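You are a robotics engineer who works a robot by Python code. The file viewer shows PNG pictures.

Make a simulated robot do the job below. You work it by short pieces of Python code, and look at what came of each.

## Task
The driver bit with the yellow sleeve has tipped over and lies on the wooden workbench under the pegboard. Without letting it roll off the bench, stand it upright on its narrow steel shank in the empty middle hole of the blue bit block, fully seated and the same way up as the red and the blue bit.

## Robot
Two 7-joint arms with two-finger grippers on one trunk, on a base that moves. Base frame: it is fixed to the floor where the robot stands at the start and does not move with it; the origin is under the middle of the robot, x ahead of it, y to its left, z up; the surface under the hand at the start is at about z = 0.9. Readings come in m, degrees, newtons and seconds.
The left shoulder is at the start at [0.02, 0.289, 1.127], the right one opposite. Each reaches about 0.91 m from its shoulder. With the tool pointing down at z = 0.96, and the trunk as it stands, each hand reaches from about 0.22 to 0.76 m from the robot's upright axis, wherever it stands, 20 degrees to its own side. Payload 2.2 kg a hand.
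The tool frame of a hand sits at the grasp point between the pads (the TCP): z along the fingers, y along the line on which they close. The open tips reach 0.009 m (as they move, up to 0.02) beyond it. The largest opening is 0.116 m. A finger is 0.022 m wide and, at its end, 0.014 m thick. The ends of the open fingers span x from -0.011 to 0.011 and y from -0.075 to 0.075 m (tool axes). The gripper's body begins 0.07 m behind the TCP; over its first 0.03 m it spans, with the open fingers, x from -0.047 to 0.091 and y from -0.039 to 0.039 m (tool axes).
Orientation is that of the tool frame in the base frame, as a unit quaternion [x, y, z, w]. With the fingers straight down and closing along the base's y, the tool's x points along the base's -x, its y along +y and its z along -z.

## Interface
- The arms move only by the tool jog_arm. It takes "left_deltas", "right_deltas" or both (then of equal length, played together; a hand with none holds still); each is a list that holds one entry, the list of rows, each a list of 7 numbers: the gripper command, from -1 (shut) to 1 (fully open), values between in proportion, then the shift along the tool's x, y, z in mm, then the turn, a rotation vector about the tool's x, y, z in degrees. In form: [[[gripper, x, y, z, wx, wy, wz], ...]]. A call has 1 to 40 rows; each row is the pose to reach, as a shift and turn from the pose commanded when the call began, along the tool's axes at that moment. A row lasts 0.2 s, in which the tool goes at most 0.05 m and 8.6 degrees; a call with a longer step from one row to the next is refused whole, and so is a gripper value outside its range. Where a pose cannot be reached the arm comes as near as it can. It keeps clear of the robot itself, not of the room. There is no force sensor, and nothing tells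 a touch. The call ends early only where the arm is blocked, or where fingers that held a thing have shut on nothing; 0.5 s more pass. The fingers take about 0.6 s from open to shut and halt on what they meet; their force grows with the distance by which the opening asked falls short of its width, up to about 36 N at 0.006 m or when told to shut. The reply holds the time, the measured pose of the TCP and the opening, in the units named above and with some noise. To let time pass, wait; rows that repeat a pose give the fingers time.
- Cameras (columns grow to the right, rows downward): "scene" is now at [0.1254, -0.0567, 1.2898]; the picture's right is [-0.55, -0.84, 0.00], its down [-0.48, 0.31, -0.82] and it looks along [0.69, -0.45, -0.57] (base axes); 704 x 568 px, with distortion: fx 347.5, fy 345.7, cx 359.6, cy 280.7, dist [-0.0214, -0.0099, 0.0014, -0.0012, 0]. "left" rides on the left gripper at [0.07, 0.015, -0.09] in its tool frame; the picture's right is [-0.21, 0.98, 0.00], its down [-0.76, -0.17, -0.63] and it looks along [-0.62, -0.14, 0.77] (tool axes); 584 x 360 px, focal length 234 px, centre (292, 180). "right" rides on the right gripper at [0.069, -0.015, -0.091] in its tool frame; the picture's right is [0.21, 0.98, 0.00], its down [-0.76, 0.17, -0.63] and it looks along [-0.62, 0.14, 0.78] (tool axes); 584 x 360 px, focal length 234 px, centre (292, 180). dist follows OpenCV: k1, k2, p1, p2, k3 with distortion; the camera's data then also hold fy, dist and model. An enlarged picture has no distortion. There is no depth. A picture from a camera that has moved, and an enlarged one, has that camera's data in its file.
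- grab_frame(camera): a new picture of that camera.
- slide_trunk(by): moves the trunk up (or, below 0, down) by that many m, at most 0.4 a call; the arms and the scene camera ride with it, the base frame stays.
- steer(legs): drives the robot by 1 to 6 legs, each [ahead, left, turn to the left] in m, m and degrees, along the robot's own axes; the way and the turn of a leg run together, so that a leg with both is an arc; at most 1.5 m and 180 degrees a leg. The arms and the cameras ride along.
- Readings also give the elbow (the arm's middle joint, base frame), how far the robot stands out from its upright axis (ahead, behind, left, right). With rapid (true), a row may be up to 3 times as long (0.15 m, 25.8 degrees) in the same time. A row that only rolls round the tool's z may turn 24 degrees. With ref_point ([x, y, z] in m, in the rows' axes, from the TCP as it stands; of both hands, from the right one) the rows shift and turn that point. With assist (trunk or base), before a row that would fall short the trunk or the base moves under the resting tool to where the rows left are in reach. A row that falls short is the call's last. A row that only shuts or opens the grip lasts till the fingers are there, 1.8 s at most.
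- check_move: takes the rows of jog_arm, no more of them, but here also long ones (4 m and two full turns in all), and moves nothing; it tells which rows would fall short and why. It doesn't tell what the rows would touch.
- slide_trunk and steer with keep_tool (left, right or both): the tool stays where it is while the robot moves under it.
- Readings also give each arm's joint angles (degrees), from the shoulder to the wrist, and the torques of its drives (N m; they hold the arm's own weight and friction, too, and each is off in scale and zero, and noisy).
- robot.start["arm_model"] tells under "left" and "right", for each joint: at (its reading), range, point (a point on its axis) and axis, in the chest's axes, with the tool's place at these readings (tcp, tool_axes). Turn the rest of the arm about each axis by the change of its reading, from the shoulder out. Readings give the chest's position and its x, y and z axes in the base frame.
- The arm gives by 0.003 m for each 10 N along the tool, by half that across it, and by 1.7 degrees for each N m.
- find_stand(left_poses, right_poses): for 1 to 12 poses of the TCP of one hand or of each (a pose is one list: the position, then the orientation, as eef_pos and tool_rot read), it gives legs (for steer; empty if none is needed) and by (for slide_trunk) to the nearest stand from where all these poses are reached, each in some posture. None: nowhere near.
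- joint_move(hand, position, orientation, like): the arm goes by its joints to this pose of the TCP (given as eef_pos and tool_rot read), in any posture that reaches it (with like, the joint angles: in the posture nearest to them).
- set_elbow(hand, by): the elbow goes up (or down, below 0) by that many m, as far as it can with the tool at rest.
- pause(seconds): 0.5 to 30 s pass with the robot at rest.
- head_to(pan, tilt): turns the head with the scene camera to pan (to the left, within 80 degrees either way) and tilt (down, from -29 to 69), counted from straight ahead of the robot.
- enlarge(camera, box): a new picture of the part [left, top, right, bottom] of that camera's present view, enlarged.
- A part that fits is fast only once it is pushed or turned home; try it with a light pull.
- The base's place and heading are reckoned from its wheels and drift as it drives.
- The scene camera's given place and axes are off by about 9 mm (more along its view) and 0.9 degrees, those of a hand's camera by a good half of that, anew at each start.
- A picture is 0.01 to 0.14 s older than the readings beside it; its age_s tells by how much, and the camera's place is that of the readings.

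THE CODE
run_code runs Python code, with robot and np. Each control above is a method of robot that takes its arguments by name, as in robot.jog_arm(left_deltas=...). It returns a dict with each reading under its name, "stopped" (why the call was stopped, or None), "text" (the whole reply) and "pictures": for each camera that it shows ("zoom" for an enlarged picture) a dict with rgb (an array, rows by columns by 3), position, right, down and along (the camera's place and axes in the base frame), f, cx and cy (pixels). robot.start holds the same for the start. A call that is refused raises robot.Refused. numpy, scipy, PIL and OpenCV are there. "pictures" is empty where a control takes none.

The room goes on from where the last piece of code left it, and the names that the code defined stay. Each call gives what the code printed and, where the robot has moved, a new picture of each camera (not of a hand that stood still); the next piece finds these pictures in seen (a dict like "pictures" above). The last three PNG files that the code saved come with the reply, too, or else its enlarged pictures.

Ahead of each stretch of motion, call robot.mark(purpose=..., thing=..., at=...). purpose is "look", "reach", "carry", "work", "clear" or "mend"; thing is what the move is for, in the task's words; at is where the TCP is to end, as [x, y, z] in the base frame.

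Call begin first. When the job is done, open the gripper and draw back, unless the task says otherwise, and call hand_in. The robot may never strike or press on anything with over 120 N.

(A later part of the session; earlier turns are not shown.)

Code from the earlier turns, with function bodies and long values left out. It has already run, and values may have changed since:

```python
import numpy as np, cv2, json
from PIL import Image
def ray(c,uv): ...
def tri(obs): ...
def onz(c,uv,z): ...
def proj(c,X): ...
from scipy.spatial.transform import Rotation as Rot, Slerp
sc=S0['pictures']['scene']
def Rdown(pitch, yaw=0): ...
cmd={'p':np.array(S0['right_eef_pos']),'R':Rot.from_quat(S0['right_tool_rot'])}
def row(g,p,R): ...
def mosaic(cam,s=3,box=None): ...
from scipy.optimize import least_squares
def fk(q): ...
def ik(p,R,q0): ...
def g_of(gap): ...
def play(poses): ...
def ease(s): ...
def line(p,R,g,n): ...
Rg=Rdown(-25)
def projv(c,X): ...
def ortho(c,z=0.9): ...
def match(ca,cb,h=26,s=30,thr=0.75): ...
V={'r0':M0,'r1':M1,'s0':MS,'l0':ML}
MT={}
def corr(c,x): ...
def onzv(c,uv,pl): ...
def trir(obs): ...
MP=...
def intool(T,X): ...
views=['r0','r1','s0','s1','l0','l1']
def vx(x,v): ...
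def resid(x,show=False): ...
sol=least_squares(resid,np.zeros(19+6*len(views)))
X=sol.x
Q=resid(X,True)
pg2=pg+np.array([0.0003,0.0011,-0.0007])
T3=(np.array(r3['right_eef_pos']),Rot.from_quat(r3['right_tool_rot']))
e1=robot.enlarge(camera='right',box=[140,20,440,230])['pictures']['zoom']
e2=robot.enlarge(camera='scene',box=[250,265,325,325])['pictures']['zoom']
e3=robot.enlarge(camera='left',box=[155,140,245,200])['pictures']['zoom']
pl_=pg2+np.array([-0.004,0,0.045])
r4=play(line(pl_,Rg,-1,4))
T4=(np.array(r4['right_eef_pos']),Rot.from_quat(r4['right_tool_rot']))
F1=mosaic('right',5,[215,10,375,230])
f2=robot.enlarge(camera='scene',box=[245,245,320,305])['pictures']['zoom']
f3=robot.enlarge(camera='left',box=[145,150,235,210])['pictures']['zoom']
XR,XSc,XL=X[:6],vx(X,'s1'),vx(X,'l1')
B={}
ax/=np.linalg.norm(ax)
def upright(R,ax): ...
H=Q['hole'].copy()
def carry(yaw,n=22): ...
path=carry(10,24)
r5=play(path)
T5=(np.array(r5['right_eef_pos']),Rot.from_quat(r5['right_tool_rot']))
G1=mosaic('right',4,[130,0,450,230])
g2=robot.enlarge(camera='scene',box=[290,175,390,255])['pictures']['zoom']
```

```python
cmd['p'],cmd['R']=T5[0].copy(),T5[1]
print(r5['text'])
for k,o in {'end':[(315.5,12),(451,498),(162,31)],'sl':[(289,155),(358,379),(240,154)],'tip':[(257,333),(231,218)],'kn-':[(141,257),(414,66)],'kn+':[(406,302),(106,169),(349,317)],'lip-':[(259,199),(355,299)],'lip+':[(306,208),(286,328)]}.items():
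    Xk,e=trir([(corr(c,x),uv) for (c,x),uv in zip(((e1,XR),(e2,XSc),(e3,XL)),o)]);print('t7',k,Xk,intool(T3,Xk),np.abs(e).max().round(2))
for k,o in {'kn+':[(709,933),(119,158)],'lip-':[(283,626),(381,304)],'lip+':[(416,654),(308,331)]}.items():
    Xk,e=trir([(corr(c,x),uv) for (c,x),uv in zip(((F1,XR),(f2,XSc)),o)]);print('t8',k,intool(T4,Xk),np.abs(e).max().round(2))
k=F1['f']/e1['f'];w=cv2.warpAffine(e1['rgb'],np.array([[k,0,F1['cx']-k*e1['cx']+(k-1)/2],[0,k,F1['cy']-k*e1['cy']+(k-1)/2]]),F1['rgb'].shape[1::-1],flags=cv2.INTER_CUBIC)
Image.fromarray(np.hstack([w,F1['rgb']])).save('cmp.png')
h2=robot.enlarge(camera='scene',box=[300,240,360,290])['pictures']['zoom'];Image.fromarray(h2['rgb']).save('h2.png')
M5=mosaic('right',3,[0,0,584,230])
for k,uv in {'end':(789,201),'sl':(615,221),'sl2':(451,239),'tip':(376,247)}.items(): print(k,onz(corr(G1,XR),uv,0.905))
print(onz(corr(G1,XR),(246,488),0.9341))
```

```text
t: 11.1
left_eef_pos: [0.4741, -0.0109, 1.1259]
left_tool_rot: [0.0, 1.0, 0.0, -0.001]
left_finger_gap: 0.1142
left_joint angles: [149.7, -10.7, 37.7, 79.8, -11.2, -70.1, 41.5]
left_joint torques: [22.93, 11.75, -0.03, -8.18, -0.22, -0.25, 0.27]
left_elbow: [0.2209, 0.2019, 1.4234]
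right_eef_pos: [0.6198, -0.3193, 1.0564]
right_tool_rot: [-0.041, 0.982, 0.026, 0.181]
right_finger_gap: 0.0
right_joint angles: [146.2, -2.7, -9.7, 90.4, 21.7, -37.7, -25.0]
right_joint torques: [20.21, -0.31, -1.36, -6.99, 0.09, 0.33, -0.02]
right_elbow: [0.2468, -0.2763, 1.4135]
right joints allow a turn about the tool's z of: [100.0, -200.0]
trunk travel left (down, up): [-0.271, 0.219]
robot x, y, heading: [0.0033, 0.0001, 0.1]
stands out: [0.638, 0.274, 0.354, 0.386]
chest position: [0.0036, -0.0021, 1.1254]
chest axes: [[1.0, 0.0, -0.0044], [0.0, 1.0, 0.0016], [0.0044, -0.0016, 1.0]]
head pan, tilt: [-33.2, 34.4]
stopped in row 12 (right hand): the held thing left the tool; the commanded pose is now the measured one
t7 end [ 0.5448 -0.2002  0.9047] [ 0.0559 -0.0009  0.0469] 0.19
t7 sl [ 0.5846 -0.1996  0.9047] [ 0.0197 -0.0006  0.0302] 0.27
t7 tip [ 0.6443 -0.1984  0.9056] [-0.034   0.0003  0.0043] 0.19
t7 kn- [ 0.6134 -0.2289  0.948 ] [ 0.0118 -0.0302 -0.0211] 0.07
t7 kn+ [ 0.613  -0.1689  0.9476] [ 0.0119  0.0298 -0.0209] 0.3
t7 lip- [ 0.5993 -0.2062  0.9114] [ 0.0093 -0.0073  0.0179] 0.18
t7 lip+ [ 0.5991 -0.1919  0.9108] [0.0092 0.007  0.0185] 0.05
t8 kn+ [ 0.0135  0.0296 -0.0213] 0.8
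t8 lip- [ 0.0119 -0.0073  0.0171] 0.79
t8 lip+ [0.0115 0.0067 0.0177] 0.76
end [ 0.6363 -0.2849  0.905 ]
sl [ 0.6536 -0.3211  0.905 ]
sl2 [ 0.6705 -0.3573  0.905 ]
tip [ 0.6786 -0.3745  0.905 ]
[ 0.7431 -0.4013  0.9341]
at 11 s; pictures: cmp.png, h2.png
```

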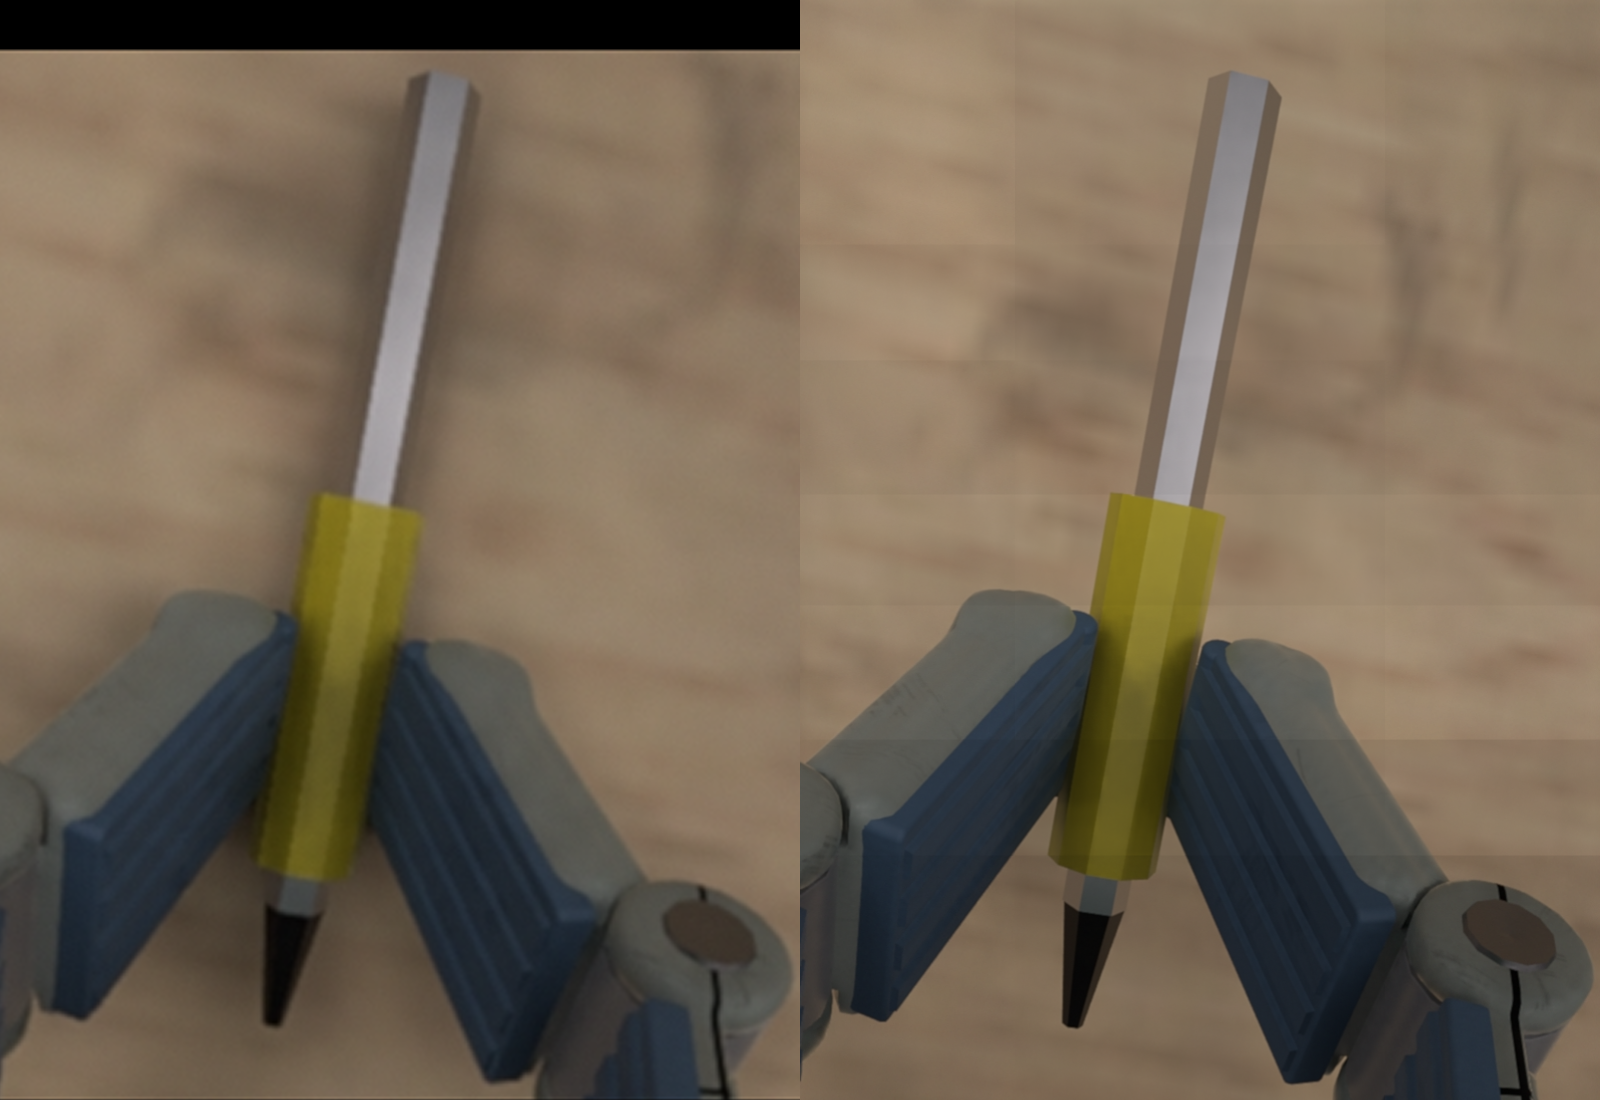

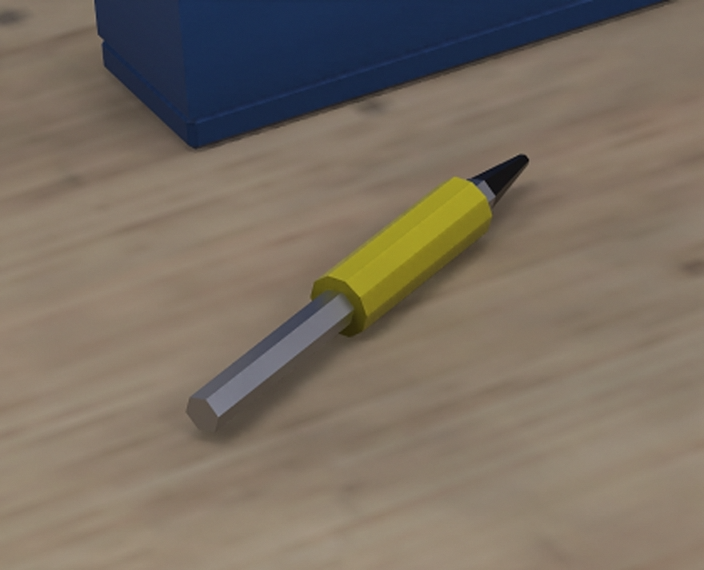

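```python
Y={}
for k,o in {'end':[(789,201),(202,414)],'sl':[(615,221),(338,307)],'tip':[(376,247),(525,160)]}.items():
    Y[k],e=trir([(corr(G1,XR),o[0]),(corr(h2,X[6:12]),o[1])]);print(k,Y[k],np.abs(e).max().round(2))
print(trir([(corr(G1,XR),(246,488)),(corr(g2,X[6:12]),(354,373))]))
u=Y['tip']-Y['end'];u[2]=0;u/=np.linalg.norm(u);ang=np.degrees(np.arctan2(u[1],u[0]));print(ang)
Rg2=Rdown(0,ang+180);pg3=Y['end']+u*0.067;pg3[2]=0.920
def Rhor(yaw):
    z=np.array([np.cos(np.radians(yaw)),np.sin(np.radians(yaw)),0]);x=np.array([0,0,1.]);return Rot.from_matrix(np.array([x,np.cross(z,x),z]).T)
def bez(c,R0,R1,n,g=-1,lag=2):
    sl=Slerp([0,1],Rot.concatenate([R0,R1]));out=[]
    for i in range(1,n+1):
        s=ease(i/n);out.append((g,(1-s)**3*c[0]+3*(1-s)**2*s*c[1]+3*(1-s)*s*s*c[2]+s**3*c[3],sl(ease(min(1,i/(n-lag))))))
    return out
for yaw in (5,15):
    Rp=Rhor(yaw);pp=H+[0,0,0.012]-Rp.apply([-0.067,0,0.0155]);p0=pg3+[0,0,0.03]
    path=line(p0,Rg2,g_of(0.032),10)+[(0,pg3,Rg2),(0,p0,Rg2)]+bez([p0,p0+[-0.03,0,0.08],pp+[-0.08,-0.02,0.04],pp],Rg2,Rp,24)+[(-1,pp-[0,0,0.04],Rp)]
    print(yaw,robot.check_move(right_deltas=[[row(*x) for x in path]])['text'],np.degrees((Rp*Rg2.inv()).magnitude()))
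    q=np.array(r5['right_joint angles'])
    for i,(g,p,R) in enumerate(path):
        q,e=ik(p,R,q)
        if i%2==0: print(i,p,q.round(0),round(e,2),fk(q)[2][5].round(3))
    pts_=fk(q)[2];print(pts_[3],[projv(sc,x).round(0) for x in pts_[3:]],projv(sc,H))
w1=robot.enlarge(camera='scene',box=[270,0,490,200])
```

```text
end [ 0.6377 -0.284   0.9033] 0.41
sl [ 0.6556 -0.3205  0.9026] 0.45
tip [ 0.6801 -0.3744  0.9035] 0.39
(array([ 0.7464, -0.4018,  0.9321]), array([-0.1249,  0.5347, -0.3298, -0.0199, -0.4744,  0.43  ]))
-64.88896408845699
5 right hand would fall short: row 33 (row 33: joint 7 at its end (1 is at the shoulder); short by 0.006 m and 255.0 degrees; another posture of the arm reaches the last pose; with assist the robot looks for a place from which the rows are in reach) 109.15226338450245
0 [ 0.6211 -0.32    1.0534] [145.  -2.  -9.  89.  21. -38. -28.] 0.0 [ 0.549 -0.335  1.248]
2 [ 0.6298 -0.3248  1.0334] [141.   4.  -5.  83.  13. -42. -44.] 0.0 [ 0.572 -0.349  1.231]
4 [ 0.643  -0.332   1.0032] [133.   9.   1.  73.   3. -51. -68.] 0.0 [ 0.609 -0.359  1.206]
6 [ 0.6561 -0.3392  0.973 ] [125.  10.   6.  63.  -7. -60. -94.] 0.0 [ 0.645 -0.355  1.18 ]
8 [ 0.6649 -0.344   0.953 ] [ 120.   10.    8.   56.  -13.  -64. -111.] 0.0 [ 0.664 -0.346  1.161]
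10 [ 0.6662 -0.3447  0.92  ] [ 116.   10.    9.   56.  -14.  -62. -114.] 0.0 [ 0.666 -0.345  1.128]
12 [ 0.6657 -0.3447  0.9512] [ 120.   10.    8.   56.  -14.  -64. -114.] 0.0 [ 0.664 -0.344  1.159]
14 [ 0.6625 -0.3451  0.96  ] [ 124.    9.    7.   63.  -16.  -58. -114.] 0.0 [ 0.647 -0.337  1.167]
16 [ 0.6577 -0.3473  0.9748] [ 130.    8.    5.   73.  -19.  -47. -114.] 0.0 [ 0.618 -0.328  1.177]
18 [ 0.6533 -0.3529  0.9921] [ 136.    6.    2.   84.  -24.  -33. -114.] 0.0 [ 0.58  -0.321  1.184]
20 [ 0.6512 -0.3622  1.0087] [ 140.    1.   -4.   94.  -29.  -15. -113.] 0.0 [ 0.541 -0.323  1.18 ]
22 [ 0.6533 -0.3742  1.0218] [ 141.   -7.  -14.  102.  -29.    6. -114.] 0.0 [ 0.507 -0.334  1.164]
24 [ 0.6603 -0.3867  1.0299] [ 137.  -14.  -23.  106.  -23.   27. -120.] 0.0 [ 0.485 -0.353  1.136]
26 [ 0.6722 -0.3969  1.0323] [ 131.  -15.  -28.  107.  -17.   45. -128.] 0.0 [ 0.478 -0.376  1.103]
28 [ 0.6876 -0.403   1.0298] [ 125.  -14.  -31.  104.  -14.   59. -135.] 0.0 [ 0.484 -0.398  1.068]
30 [ 0.7042 -0.4048  1.0242] [ 119.  -12.  -33.   99.  -12.   67. -139.] 0.0 [ 0.497 -0.413  1.039]
32 [ 0.7187 -0.4035  1.0179] [ 116.  -10.  -33.   95.  -10.   70. -142.] 0.0 [ 0.512 -0.421  1.02 ]
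34 [ 0.7274 -0.4018  1.0137] [ 114.  -10.  -33.   92.  -10.   70. -142.] 0.0 [ 0.521 -0.42   1.014]
36 [ 0.7286 -0.4015  0.9731] [ 109.   -9.  -32.   90.   -8.   72. -144.] 0.0 [ 0.522 -0.42   0.973]
[ 0.3705 -0.2486  1.2215] [array([391., 139.]), array([387., 188.]), array([409., 258.]), array([388., 246.])] [336.9314 232.7852]
15 every row is in reach 114.34448296668764
0 [ 0.6211 -0.32    1.0534] [145.  -2.  -9.  89.  21. -38. -28.] 0.0 [ 0.549 -0.335  1.248]
2 [ 0.6298 -0.3248  1.0334] [141.   4.  -5.  83.  13. -42. -44.] 0.0 [ 0.572 -0.349  1.231]
4 [ 0.643  -0.332   1.0032] [133.   9.   1.  73.   3. -51. -68.] 0.0 [ 0.609 -0.359  1.206]
6 [ 0.6561 -0.3392  0.973 ] [125.  10.   6.  63.  -7. -60. -94.] 0.0 [ 0.645 -0.355  1.18 ]
8 [ 0.6649 -0.344   0.953 ] [ 120.   10.    8.   56.  -13.  -64. -111.] 0.0 [ 0.664 -0.346  1.161]
10 [ 0.6662 -0.3447  0.92  ] [ 116.   10.    9.   56.  -14.  -62. -114.] 0.0 [ 0.666 -0.345  1.128]
12 [ 0.6657 -0.3447  0.9512] [ 120.   10.    8.   56.  -14.  -64. -114.] 0.0 [ 0.664 -0.344  1.159]
14 [ 0.6625 -0.3451  0.96  ] [ 124.   10.    8.   63.  -16.  -57. -114.] 0.0 [ 0.646 -0.338  1.167]
16 [ 0.6577 -0.3474  0.9748] [ 130.    9.    6.   73.  -20.  -46. -115.] 0.0 [ 0.615 -0.331  1.177]
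18 [ 0.6533 -0.3532  0.9921] [ 136.    8.    3.   85.  -25.  -31. -116.] 0.0 [ 0.576 -0.329  1.183]
20 [ 0.6513 -0.3629  1.0087] [ 141.    5.   -3.   95.  -30.  -13. -117.] 0.0 [ 0.536 -0.336  1.179]
22 [ 0.6535 -0.3753  1.0218] [ 142.   -1.  -11.  102.  -31.    8. -120.] 0.0 [ 0.502 -0.353  1.162]
24 [ 0.6606 -0.3882  1.0299] [ 139.   -4.  -18.  106.  -29.   30. -128.] 0.0 [ 0.482 -0.378  1.134]
26 [ 0.6725 -0.3989  1.0323] [ 134.   -3.  -21.  106.  -27.   48. -136.] 0.0 [ 0.477 -0.407  1.101]
28 [ 0.688  -0.4054  1.0298] [ 129.    0.  -23.  102.  -28.   60. -143.] 0.0 [ 0.486 -0.432  1.067]
30 [ 0.7047 -0.4074  1.0242] [ 123.    2.  -23.   96.  -29.   68. -147.] 0.0 [ 0.502 -0.45   1.038]
32 [ 0.7191 -0.4062  1.0179] [ 119.    4.  -23.   91.  -30.   72. -149.] 0.0 [ 0.518 -0.459  1.02 ]
34 [ 0.7279 -0.4044  1.0137] [ 118.    4.  -23.   88.  -29.   71. -149.] 0.0 [ 0.527 -0.458  1.014]
36 [ 0.7291 -0.4041  0.9731] [ 113.    5.  -22.   85.  -28.   73. -151.] 0.0 [ 0.529 -0.458  0.973]
[ 0.3651 -0.3301  1.2391] [array([467., 108.]), array([436., 165.]), array([422., 250.]), array([398., 241.])] [336.9314 232.7852]
at 11 s; pictures: scene, 117_zoom.png
```

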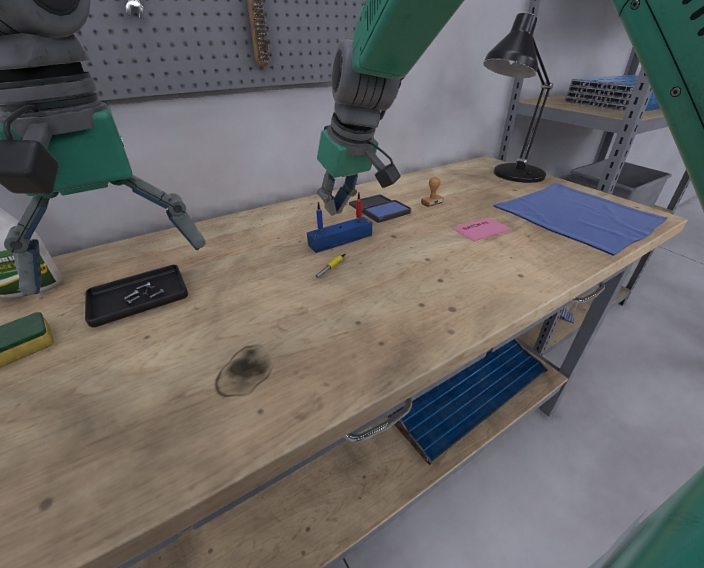

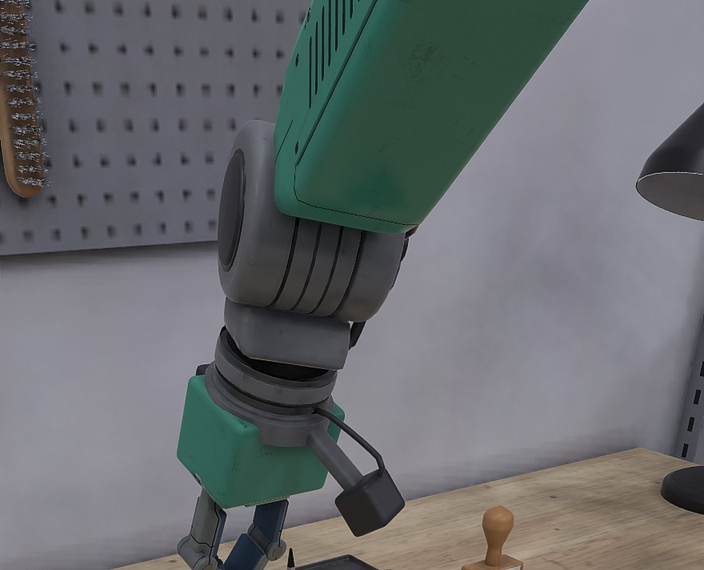

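```python
pa=np.array([0.6655,-0.3451,0.9235])
path=bez([cmd['p'],cmd['p']+[0.025,-0.015,-0.005],pa+[0,0,0.09],pa],cmd['R'],Rg2,26,lag=4)
path=[(-1+(g_of(0.032)+1)*min(1,(i+1)/2),p,R) for i,(g,p,R) in enumerate(path)]
print(robot.check_move(right_deltas=[[row(*x) for x in path]])['text'])
robot.mark(purpose='mend',thing='driver bit with the yellow sleeve',at=list(pa))
r6=play(path)
T6=(np.array(r6['right_eef_pos']),Rot.from_quat(r6['right_tool_rot']))
M6=mosaic('right',3,[0,0,584,340])
i2=robot.enlarge(camera='scene',box=[298,228,370,286])['pictures']['zoom']
Image.fromarray(M6['rgb']).save('m6.png');Image.fromarray(i2['rgb']).save('i2.png')
```

```text
every row is in reach
stopped None t 17.5 pos [0.666, -0.3468, 0.9252] err mm [ 0.5 -1.7  1.7] rot err [ 0.0615  0.0968 -0.1062] gap 0.0303
q [118.2, 11.0, 10.3, 57.9, -16.3, -61.6, -111.9] tau [25.31, -0.94, 1.81, -7.39, 0.02, -0.03, -0.11] chest [0.004, -0.0025, 1.1254]
at 18 s; pictures: scene, right, m6.png, i2.png
```

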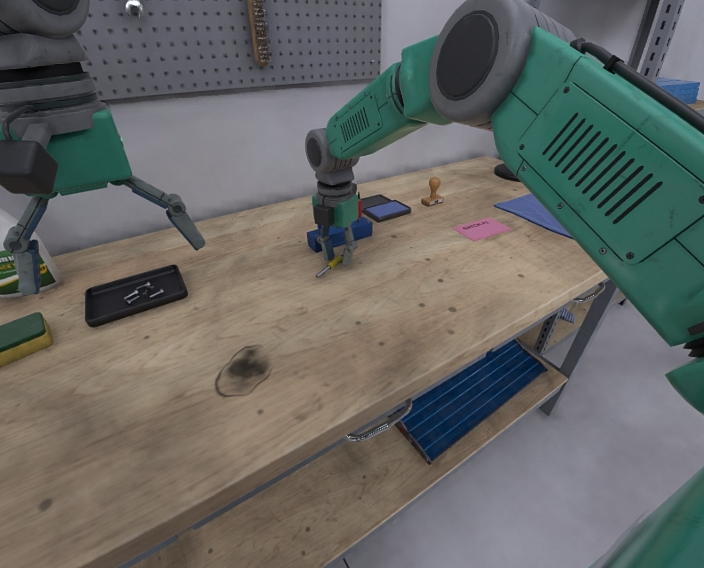

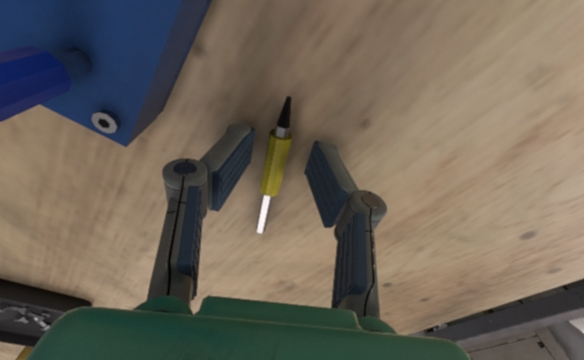

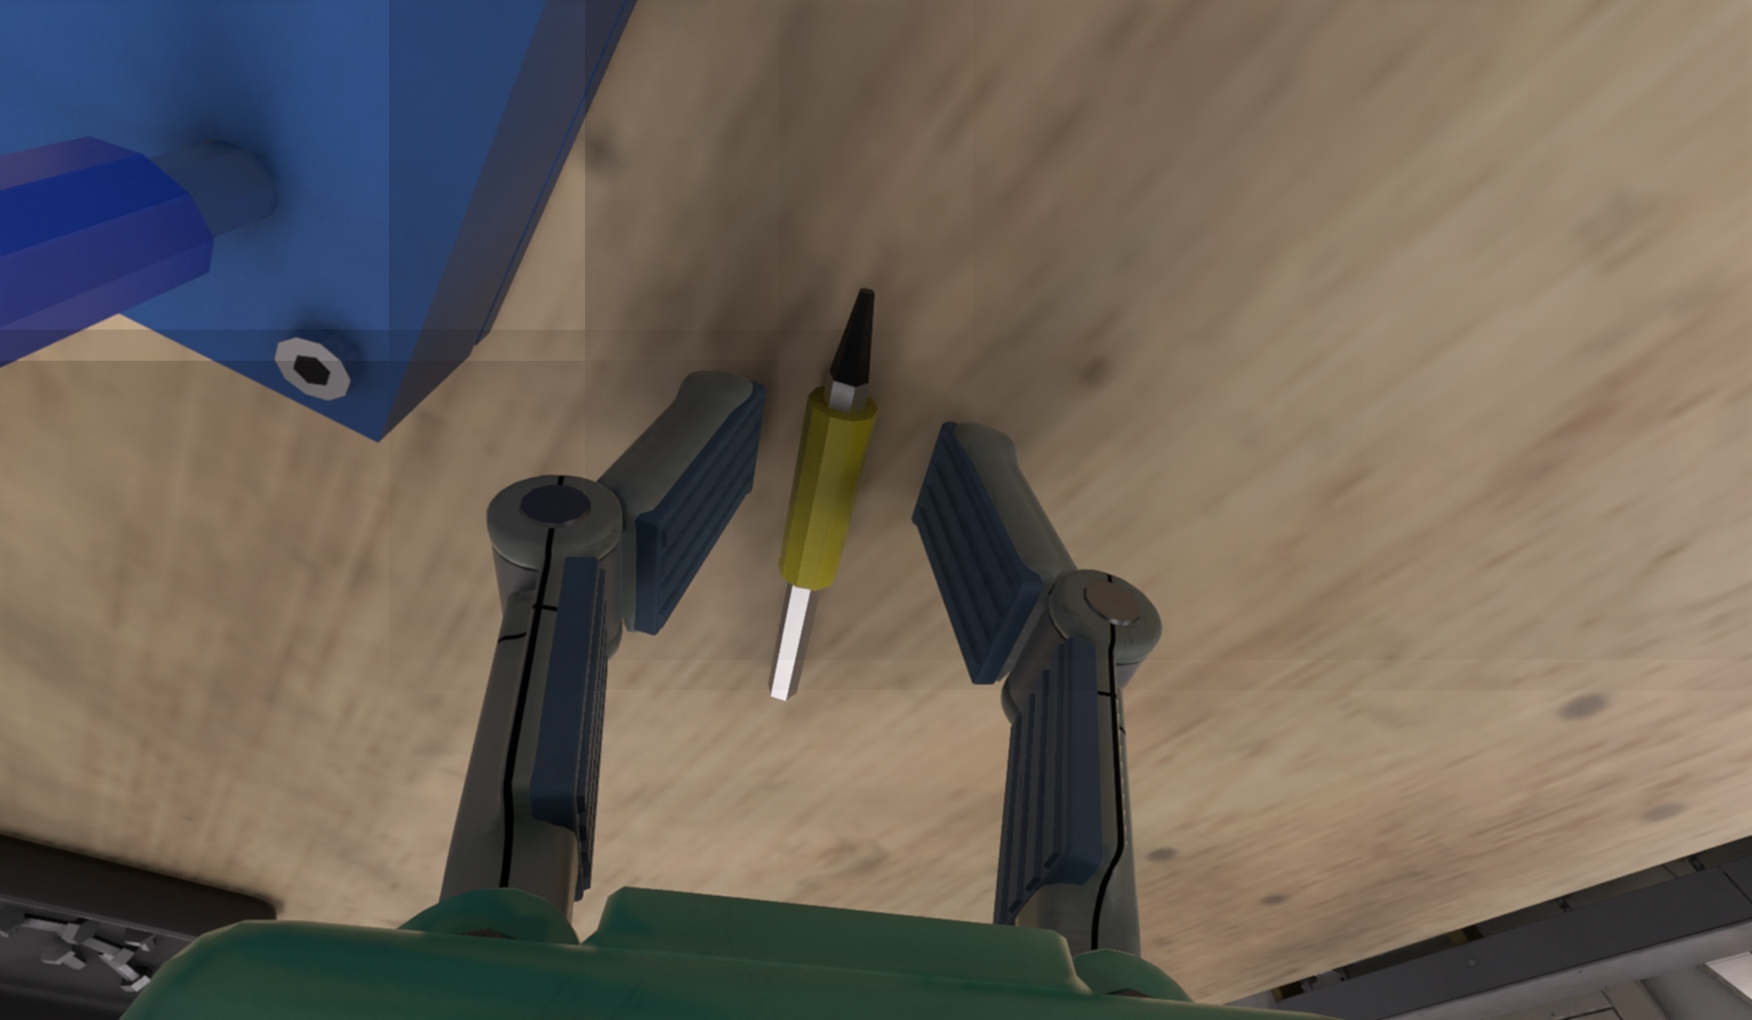

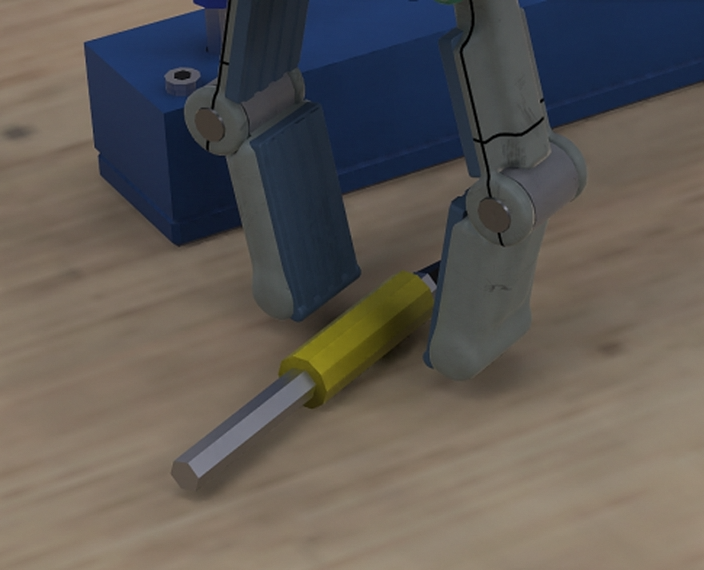

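```python
V.update(r5=M5,r6=M6)
for a,b in [('r5','r0'),('r5','s0'),('r5','l0'),('r6','r0'),('r6','r5'),('r6','s0')]:
    m=match(V[a],V[b],h=20,s=16);print(a,b,len(m))
    if len(m): MT[a,b]=m
views+=['r5','r6','s5','s6']
MP['hole']+=[('r5',G1,(246,488)),('s5',g2,(354,373))]
MP['bscrew']+=[('r5',G1,(484,524)),('s5',g2,(187.5,432)),('r6',M6,(312,369)),('s6',i2,(182,75))]
MP['cnl']+=[('r5',G1,(521,504)),('s5',g2,(176,459)),('r6',M6,(379,442)),('s6',i2,(166,113))]
MP['rscrew']+=[('s5',g2,(544,328))];MP['rtip']+=[('s5',g2,(482.5,123))];MP['btip']+=[('s5',g2,(199,191.5))]
MP['Yend']=[('r5',G1,(789,201)),('s5',h2,(202,414)),('r6',M6,(783,686)),('s6',i2,(184,476))]
MP['Ysl']=[('r5',G1,(615,221)),('s5',h2,(338,307)),('r6',M6,(809,570)),('s6',i2,(302,383))]
MP['Ytip']=[('r5',G1,(376,247)),('s5',h2,(525,160)),('r6',M6,(867,293))]
def solve():
    global X,Q,sol
    def f(x):
        r=resid(x);n=6*len(views);r[-n:]*=np.tile([.5,.5,.5,.8,.8,.8],len(views));return r
    sol=least_squares(f,np.r_[X,np.zeros(19+6*len(views)-len(X))]);X=sol.x
    print(X[:18].reshape(3,6),X[18]);print(X[19:].reshape(-1,6));Q=resid(X,True)
solve()
for k in ('Yend','Ysl','Ytip'):
    print(k,intool(T6,Q[k]-(corr(M6,vx(X,'r6'))['position']-corr(M6,X[:6])['position'])))
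```

```text
r5 r0 82
r5 s0 16
r5 l0 127
r6 r0 98
r6 r5 37
r6 s0 0
[[ 5.489   1.5726  1.2681 -0.0526  0.1203 -0.5422]
 [-0.7106  3.9083 -3.5414 -0.6507 -0.5191  0.0495]
 [ 2.5632 -1.8205 -3.5985 -0.1183  0.4533  0.386 ]] -0.6488611646198245
[[-0.6085 -0.2744  0.8188 -0.0106  0.0015 -0.033 ]
 [-0.2737 -0.0511 -0.4277  0.0008 -0.0525 -0.0395]
 [ 0.1694  0.0694 -0.1095 -0.0064  0.0012 -0.0032]
 [-0.175   0.0813 -0.0927  0.0016 -0.001  -0.0021]
 [ 0.0776  0.0009 -0.101  -0.0198  0.0231  0.0201]
 [ 0.0249 -0.0737  0.0201  0.0124  0.0052  0.004 ]
 [ 0.8968  0.9751 -0.6876 -0.0494  0.0504  0.0536]
 [ 0.205  -0.5866  0.3251  0.056   0.0081 -0.015 ]
 [-0.0128 -0.0366  0.1207 -0.0082 -0.0072  0.0286]
 [ 0.0083 -0.0577  0.0615 -0.0003 -0.0036 -0.0223]]
r0 r1 [0.0815 0.1376]
r0 s0 [0.0954 0.1394]
r1 s0 [0.0914 0.139 ]
r1 l0 [0.0641 0.1308]
r0 l0 [0.0705 0.1284]
l0 s0 [0.0897 0.1253]
r5 r0 [0.0517 0.1616]
r5 s0 [0.057  0.0873]
r5 l0 [0.0581 0.1371]
r6 r0 [0.0646 0.1465]
r6 r5 [0.0591 0.1222]
ytip [ 0.6451 -0.2002  0.9057] 0.29 
yend [ 0.5458 -0.2005  0.905 ] 0.36 
ysl [ 0.5855 -0.2004  0.9055] 0.49 
rtip [ 0.7454 -0.4496  1.0071] 0.43 
btip [ 0.745  -0.3499  1.0072] 0.18 
hole [ 0.7451 -0.3998  0.9344] 0.22 
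rscrew [ 0.7335 -0.4656  0.9372] 0.36 
bscrew [ 0.7334 -0.334   0.9373] 0.32 
cnl [ 0.7252 -0.3254  0.9343] 0.46 
cnr [ 0.7239 -0.4735  0.9353] 0.13 
kn- [ 0.6167 -0.2427  0.9895] 0.04 [ 0.0122 -0.036  -0.0226]
kn+ [ 0.6163 -0.171   0.9893] 0.02 [ 0.0122  0.0356 -0.0225]
lip- [ 0.6007 -0.2244  0.9515] 0.27 [ 0.0106 -0.0176  0.0185]
lip+ [ 0.6008 -0.1893  0.9509] 0.07 [0.0101 0.0174 0.0189]
kn0- [ 0.3959 -0.4909  1.2075] 0.12 [ 0.0106 -0.0599 -0.0367]
kn0+ [ 0.3958 -0.3704  1.2074] 0.18 [ 0.0107  0.0605 -0.0362]
Yend [ 0.6374 -0.2828  0.9051] 0.37 
Ysl [ 0.6543 -0.3189  0.9053] 0.43 
Ytip [ 0.6798 -0.3728  0.9054] 0.14 
Yend [-0.0704 -0.0013  0.0196]
Ysl [-0.0305 -0.0014  0.0193]
Ytip [ 0.0291 -0.0017  0.0192]
at 18 s; pictures: none, as the robot has not moved
```

```python
pb=cmd['p']+Rg2.apply([-0.0035,-0.0015,0.0048])
robot.mark(purpose='mend',thing='driver bit with the yellow sleeve',at=list(pb))
r7=play([(g_of(0.028),pb+[0,0,0.002],Rg2),(g_of(0.023),pb,Rg2),(g_of(0.018),pb,Rg2),(g_of(0.013),pb,Rg2),(-1,pb,Rg2)])
def TT(r): return (np.array(r['right_eef_pos']),Rot.from_quat(r['right_tool_rot']))
T7=TT(r7)
J1=mosaic('right',6,[225,80,335,245])
j2=robot.enlarge(camera='scene',box=[298,228,370,286])['pictures']['zoom']
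j3=robot.enlarge(camera='left',box=[85,180,175,240])['pictures']['zoom']
for n,c in (('j1',J1),('j2',j2),('j3',j3)): Image.fromarray(c['rgb']).save(n+'.png')
```

```text
stopped None t 19.4 pos [0.666, -0.3423, 0.9201] err mm [ 0.6271 -1.0058  1.4   ] rot err [ 0.2198  0.132  -0.1062] gap 0.0105
q [117.8, 10.7, 10.4, 58.0, -16.1, -61.1, -111.6] tau [25.62, -0.63, 1.93, -6.53, 0.09, -0.06, -0.14] chest [0.004, -0.0025, 1.1254]
at 19 s; pictures: scene, right, j1.png, j2.png, j3.png
```

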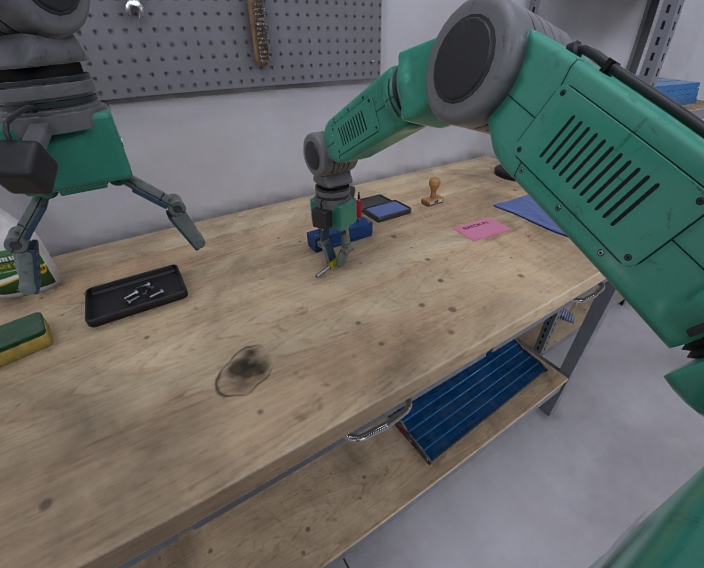

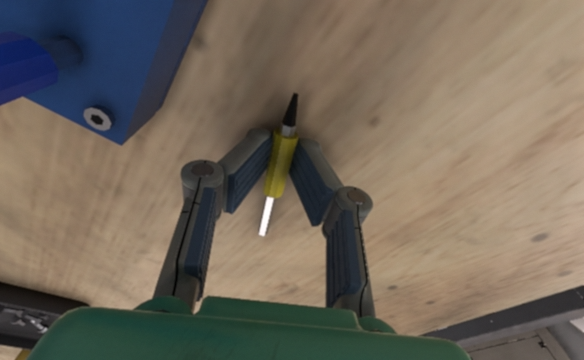

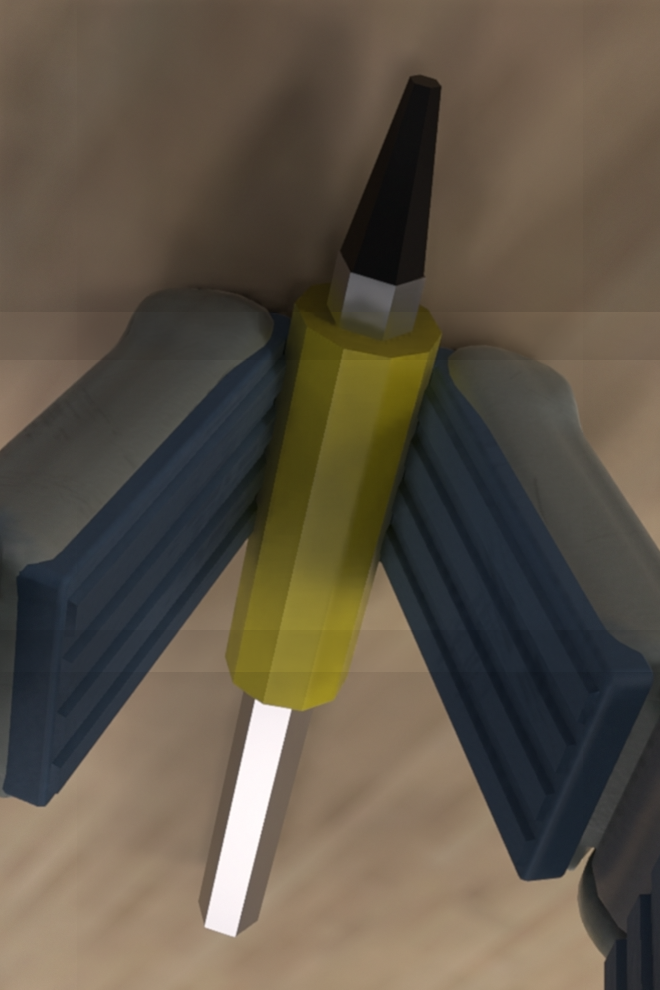

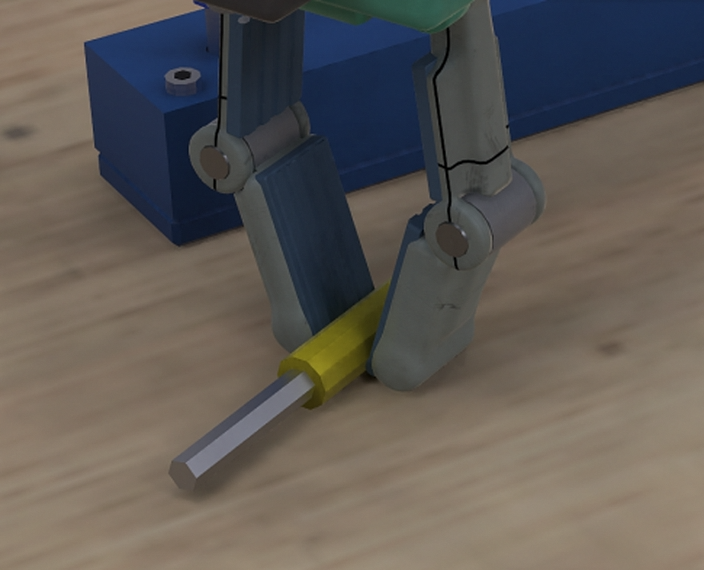

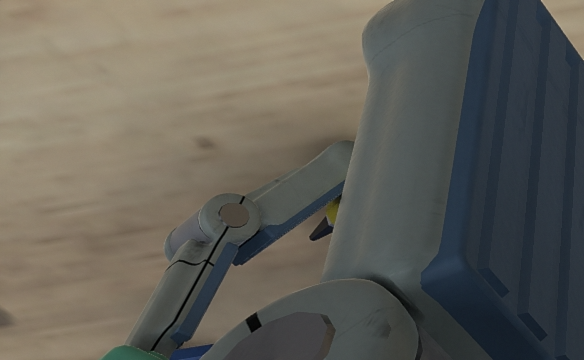

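```python
pc=pb+[-0.003,0,0.022]
robot.mark(purpose='carry',thing='driver bit with the yellow sleeve',at=list(pc))
r8=play(line(pc,Rg2,-1,4));T8=TT(r8)
K1=mosaic('right',6,[225,80,335,245])
k2=robot.enlarge(camera='scene',box=[298,220,370,278])['pictures']['zoom']
Image.fromarray(np.hstack([J1['rgb'],K1['rgb']])).save('k1.png');Image.fromarray(k2['rgb']).save('k2.png')
c=corr(J1,vx(X,'r6'));s=corr(j2,vx(X,'s6'));off=c['position']-corr(J1,X[:6])['position']
for k,o in {'end':[(229,911),(182,475)],'sl':[(282,672),(301,383)]}.items():
    Xk,e=trir([(c,o[0]),(s,o[1])]);print(k,Xk,intool(T7,Xk-off),np.abs(e).max())
print('tip',intool(T7,onz(c,(425,81),0.9054)-off))
H=Q['hole'].copy()
for yaw in (12,15,18):
    Rp=Rhor(yaw);pp=H+[0,0,0.012]-Rp.apply([-0.067,0,0.0145]);p0=cmd['p']
    path=bez([p0,p0+[-0.03,0,0.07],pp+[-0.08,-0.02,0.02],pp],Rg2,Rp,30)+[(-1,pp-[0,0,0.043],Rp)]+[(-1,pp-[0,0,0.03]+Rp.apply([0,0,-0.04]),Rp),(-1,pp+Rp.apply([0,0,-0.08]),Rp)]
    print(yaw,robot.check_move(right_deltas=[[row(*x) for x in path]])['text'])
```

```text
stopped None t 20.6 pos [0.6619, -0.3427, 0.941] err mm [-0.4729 -1.4058  0.3   ] rot err [ 0.2813  0.2288 -0.1062] gap 0.0105
q [120.2, 10.8, 10.4, 58.9, -16.2, -62.6, -111.5] tau [26.65, -1.57, 2.02, -7.24, -0.07, 0.2, -0.11] chest [0.0056, -0.002, 1.1256]
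end [ 0.6375 -0.2823  0.9054] [-0.0666  0.0003  0.0144] 0.12581879141779218
sl [ 0.6542 -0.318   0.9056] [-0.0273  0.0003  0.014 ] 0.4585793802328597
tip [0.0326 0.     0.0139]
12 every row is in reach
15 every row is in reach
18 every row is in reach
at 21 s; pictures: scene, right, k1.png, k2.png
```

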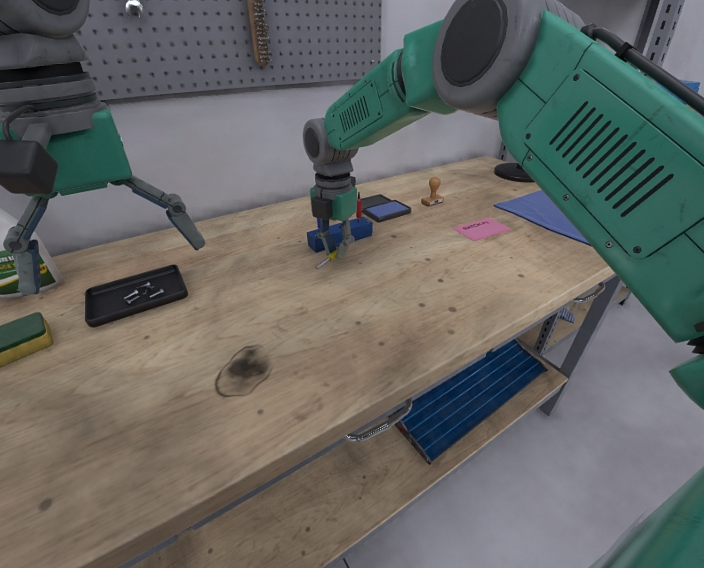

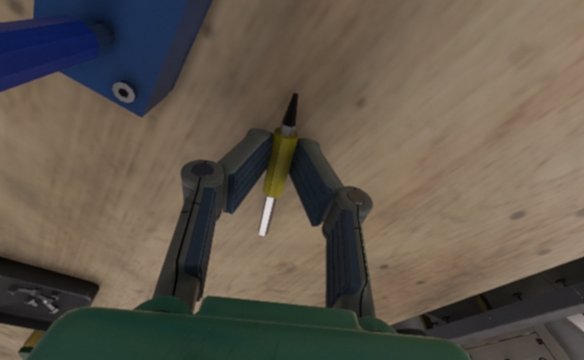

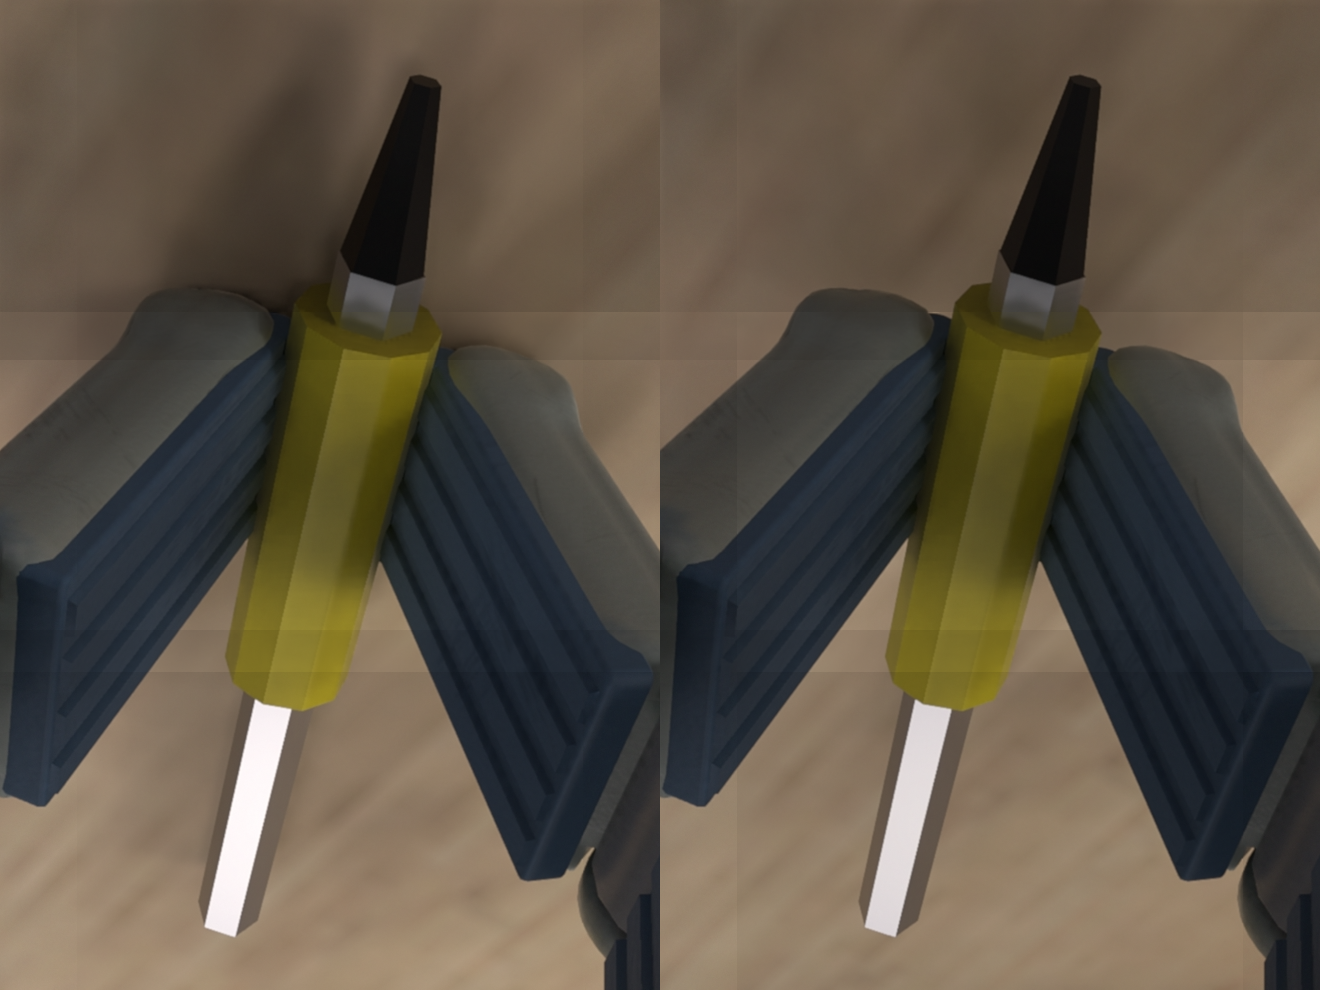

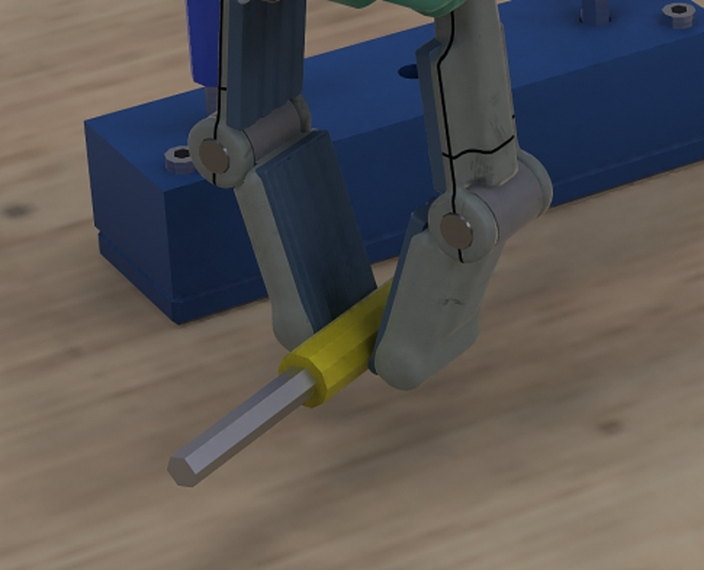

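```python
Bend=np.array([-0.0668,0.0002,0.0143])
Rp=Rhor(14);pp=H+[0,0,0.008]-Rp.apply(Bend);p0=cmd['p']
path=bez([p0,p0+[-0.03,0,0.07],pp+[-0.08,-0.02,0.025],pp],Rg2,Rp,30)
def dseg(p,y): return np.linalg.norm(p-np.array([0.745,y,np.clip(p[2],0.93,1.007)]))-0.006
def dblock(p): return np.linalg.norm(p-np.clip(p,[0.724,-0.475,0.9],[0.766,-0.325,0.935]))
body=[Bend,Bend+[0.05,0,0],Bend+[0.1,0,0]]+[[x,y,z] for x in(-.012,.012) for y,z in((.038,-.021),(-.038,-.021),(.02,.018),(-.02,.018))]+[[x,y,-.07] for x in(-.047,.047) for y in(-.039,.039)]+[[.1,-.035,-.1]]
mins=np.array([[min(dseg(q,-0.35),dseg(q,-0.45)),dblock(q),q[2]-0.9] for g,p,R in path for q in p+R.apply(np.array(body))]).min(0);print(mins)
txt=robot.check_move(right_deltas=[[row(*x) for x in path]])['text'];print(txt)
if mins.min()>0.006 and 'every row' in txt:
    robot.mark(purpose='carry',thing='driver bit with the yellow sleeve',at=list(pp))
    r9=play(path);T9=TT(r9);print(r9['right_elbow'])
    L1=mosaic('right',6,[185,80,385,275])
    l2=robot.enlarge(camera='scene',box=[295,178,385,251])['pictures']['zoom']
    Image.fromarray(L1['rgb']).save('l1.png');Image.fromarray(l2['rgb']).resize((1408,1140),Image.BICUBIC).save('l2.png')
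```

```text
[0.0195 0.0074 0.0232]
every row is in reach
stopped None t 26.9 pos [0.731, -0.4033, 1.0103] err mm [-0.1984 -0.2364  1.1142] rot err [ 0.1214  0.3415 -0.3531] gap 0.0105
q [115.9, -2.2, -29.1, 89.4, -23.5, 73.6, -143.7] tau [23.96, -2.12, -4.14, -5.13, 0.67, 1.05, 0.03] chest [0.0054, -0.002, 1.1254]
[0.3596, -0.2875, 1.2624]
at 27 s; pictures: scene, right, l1.png, l2.png
```

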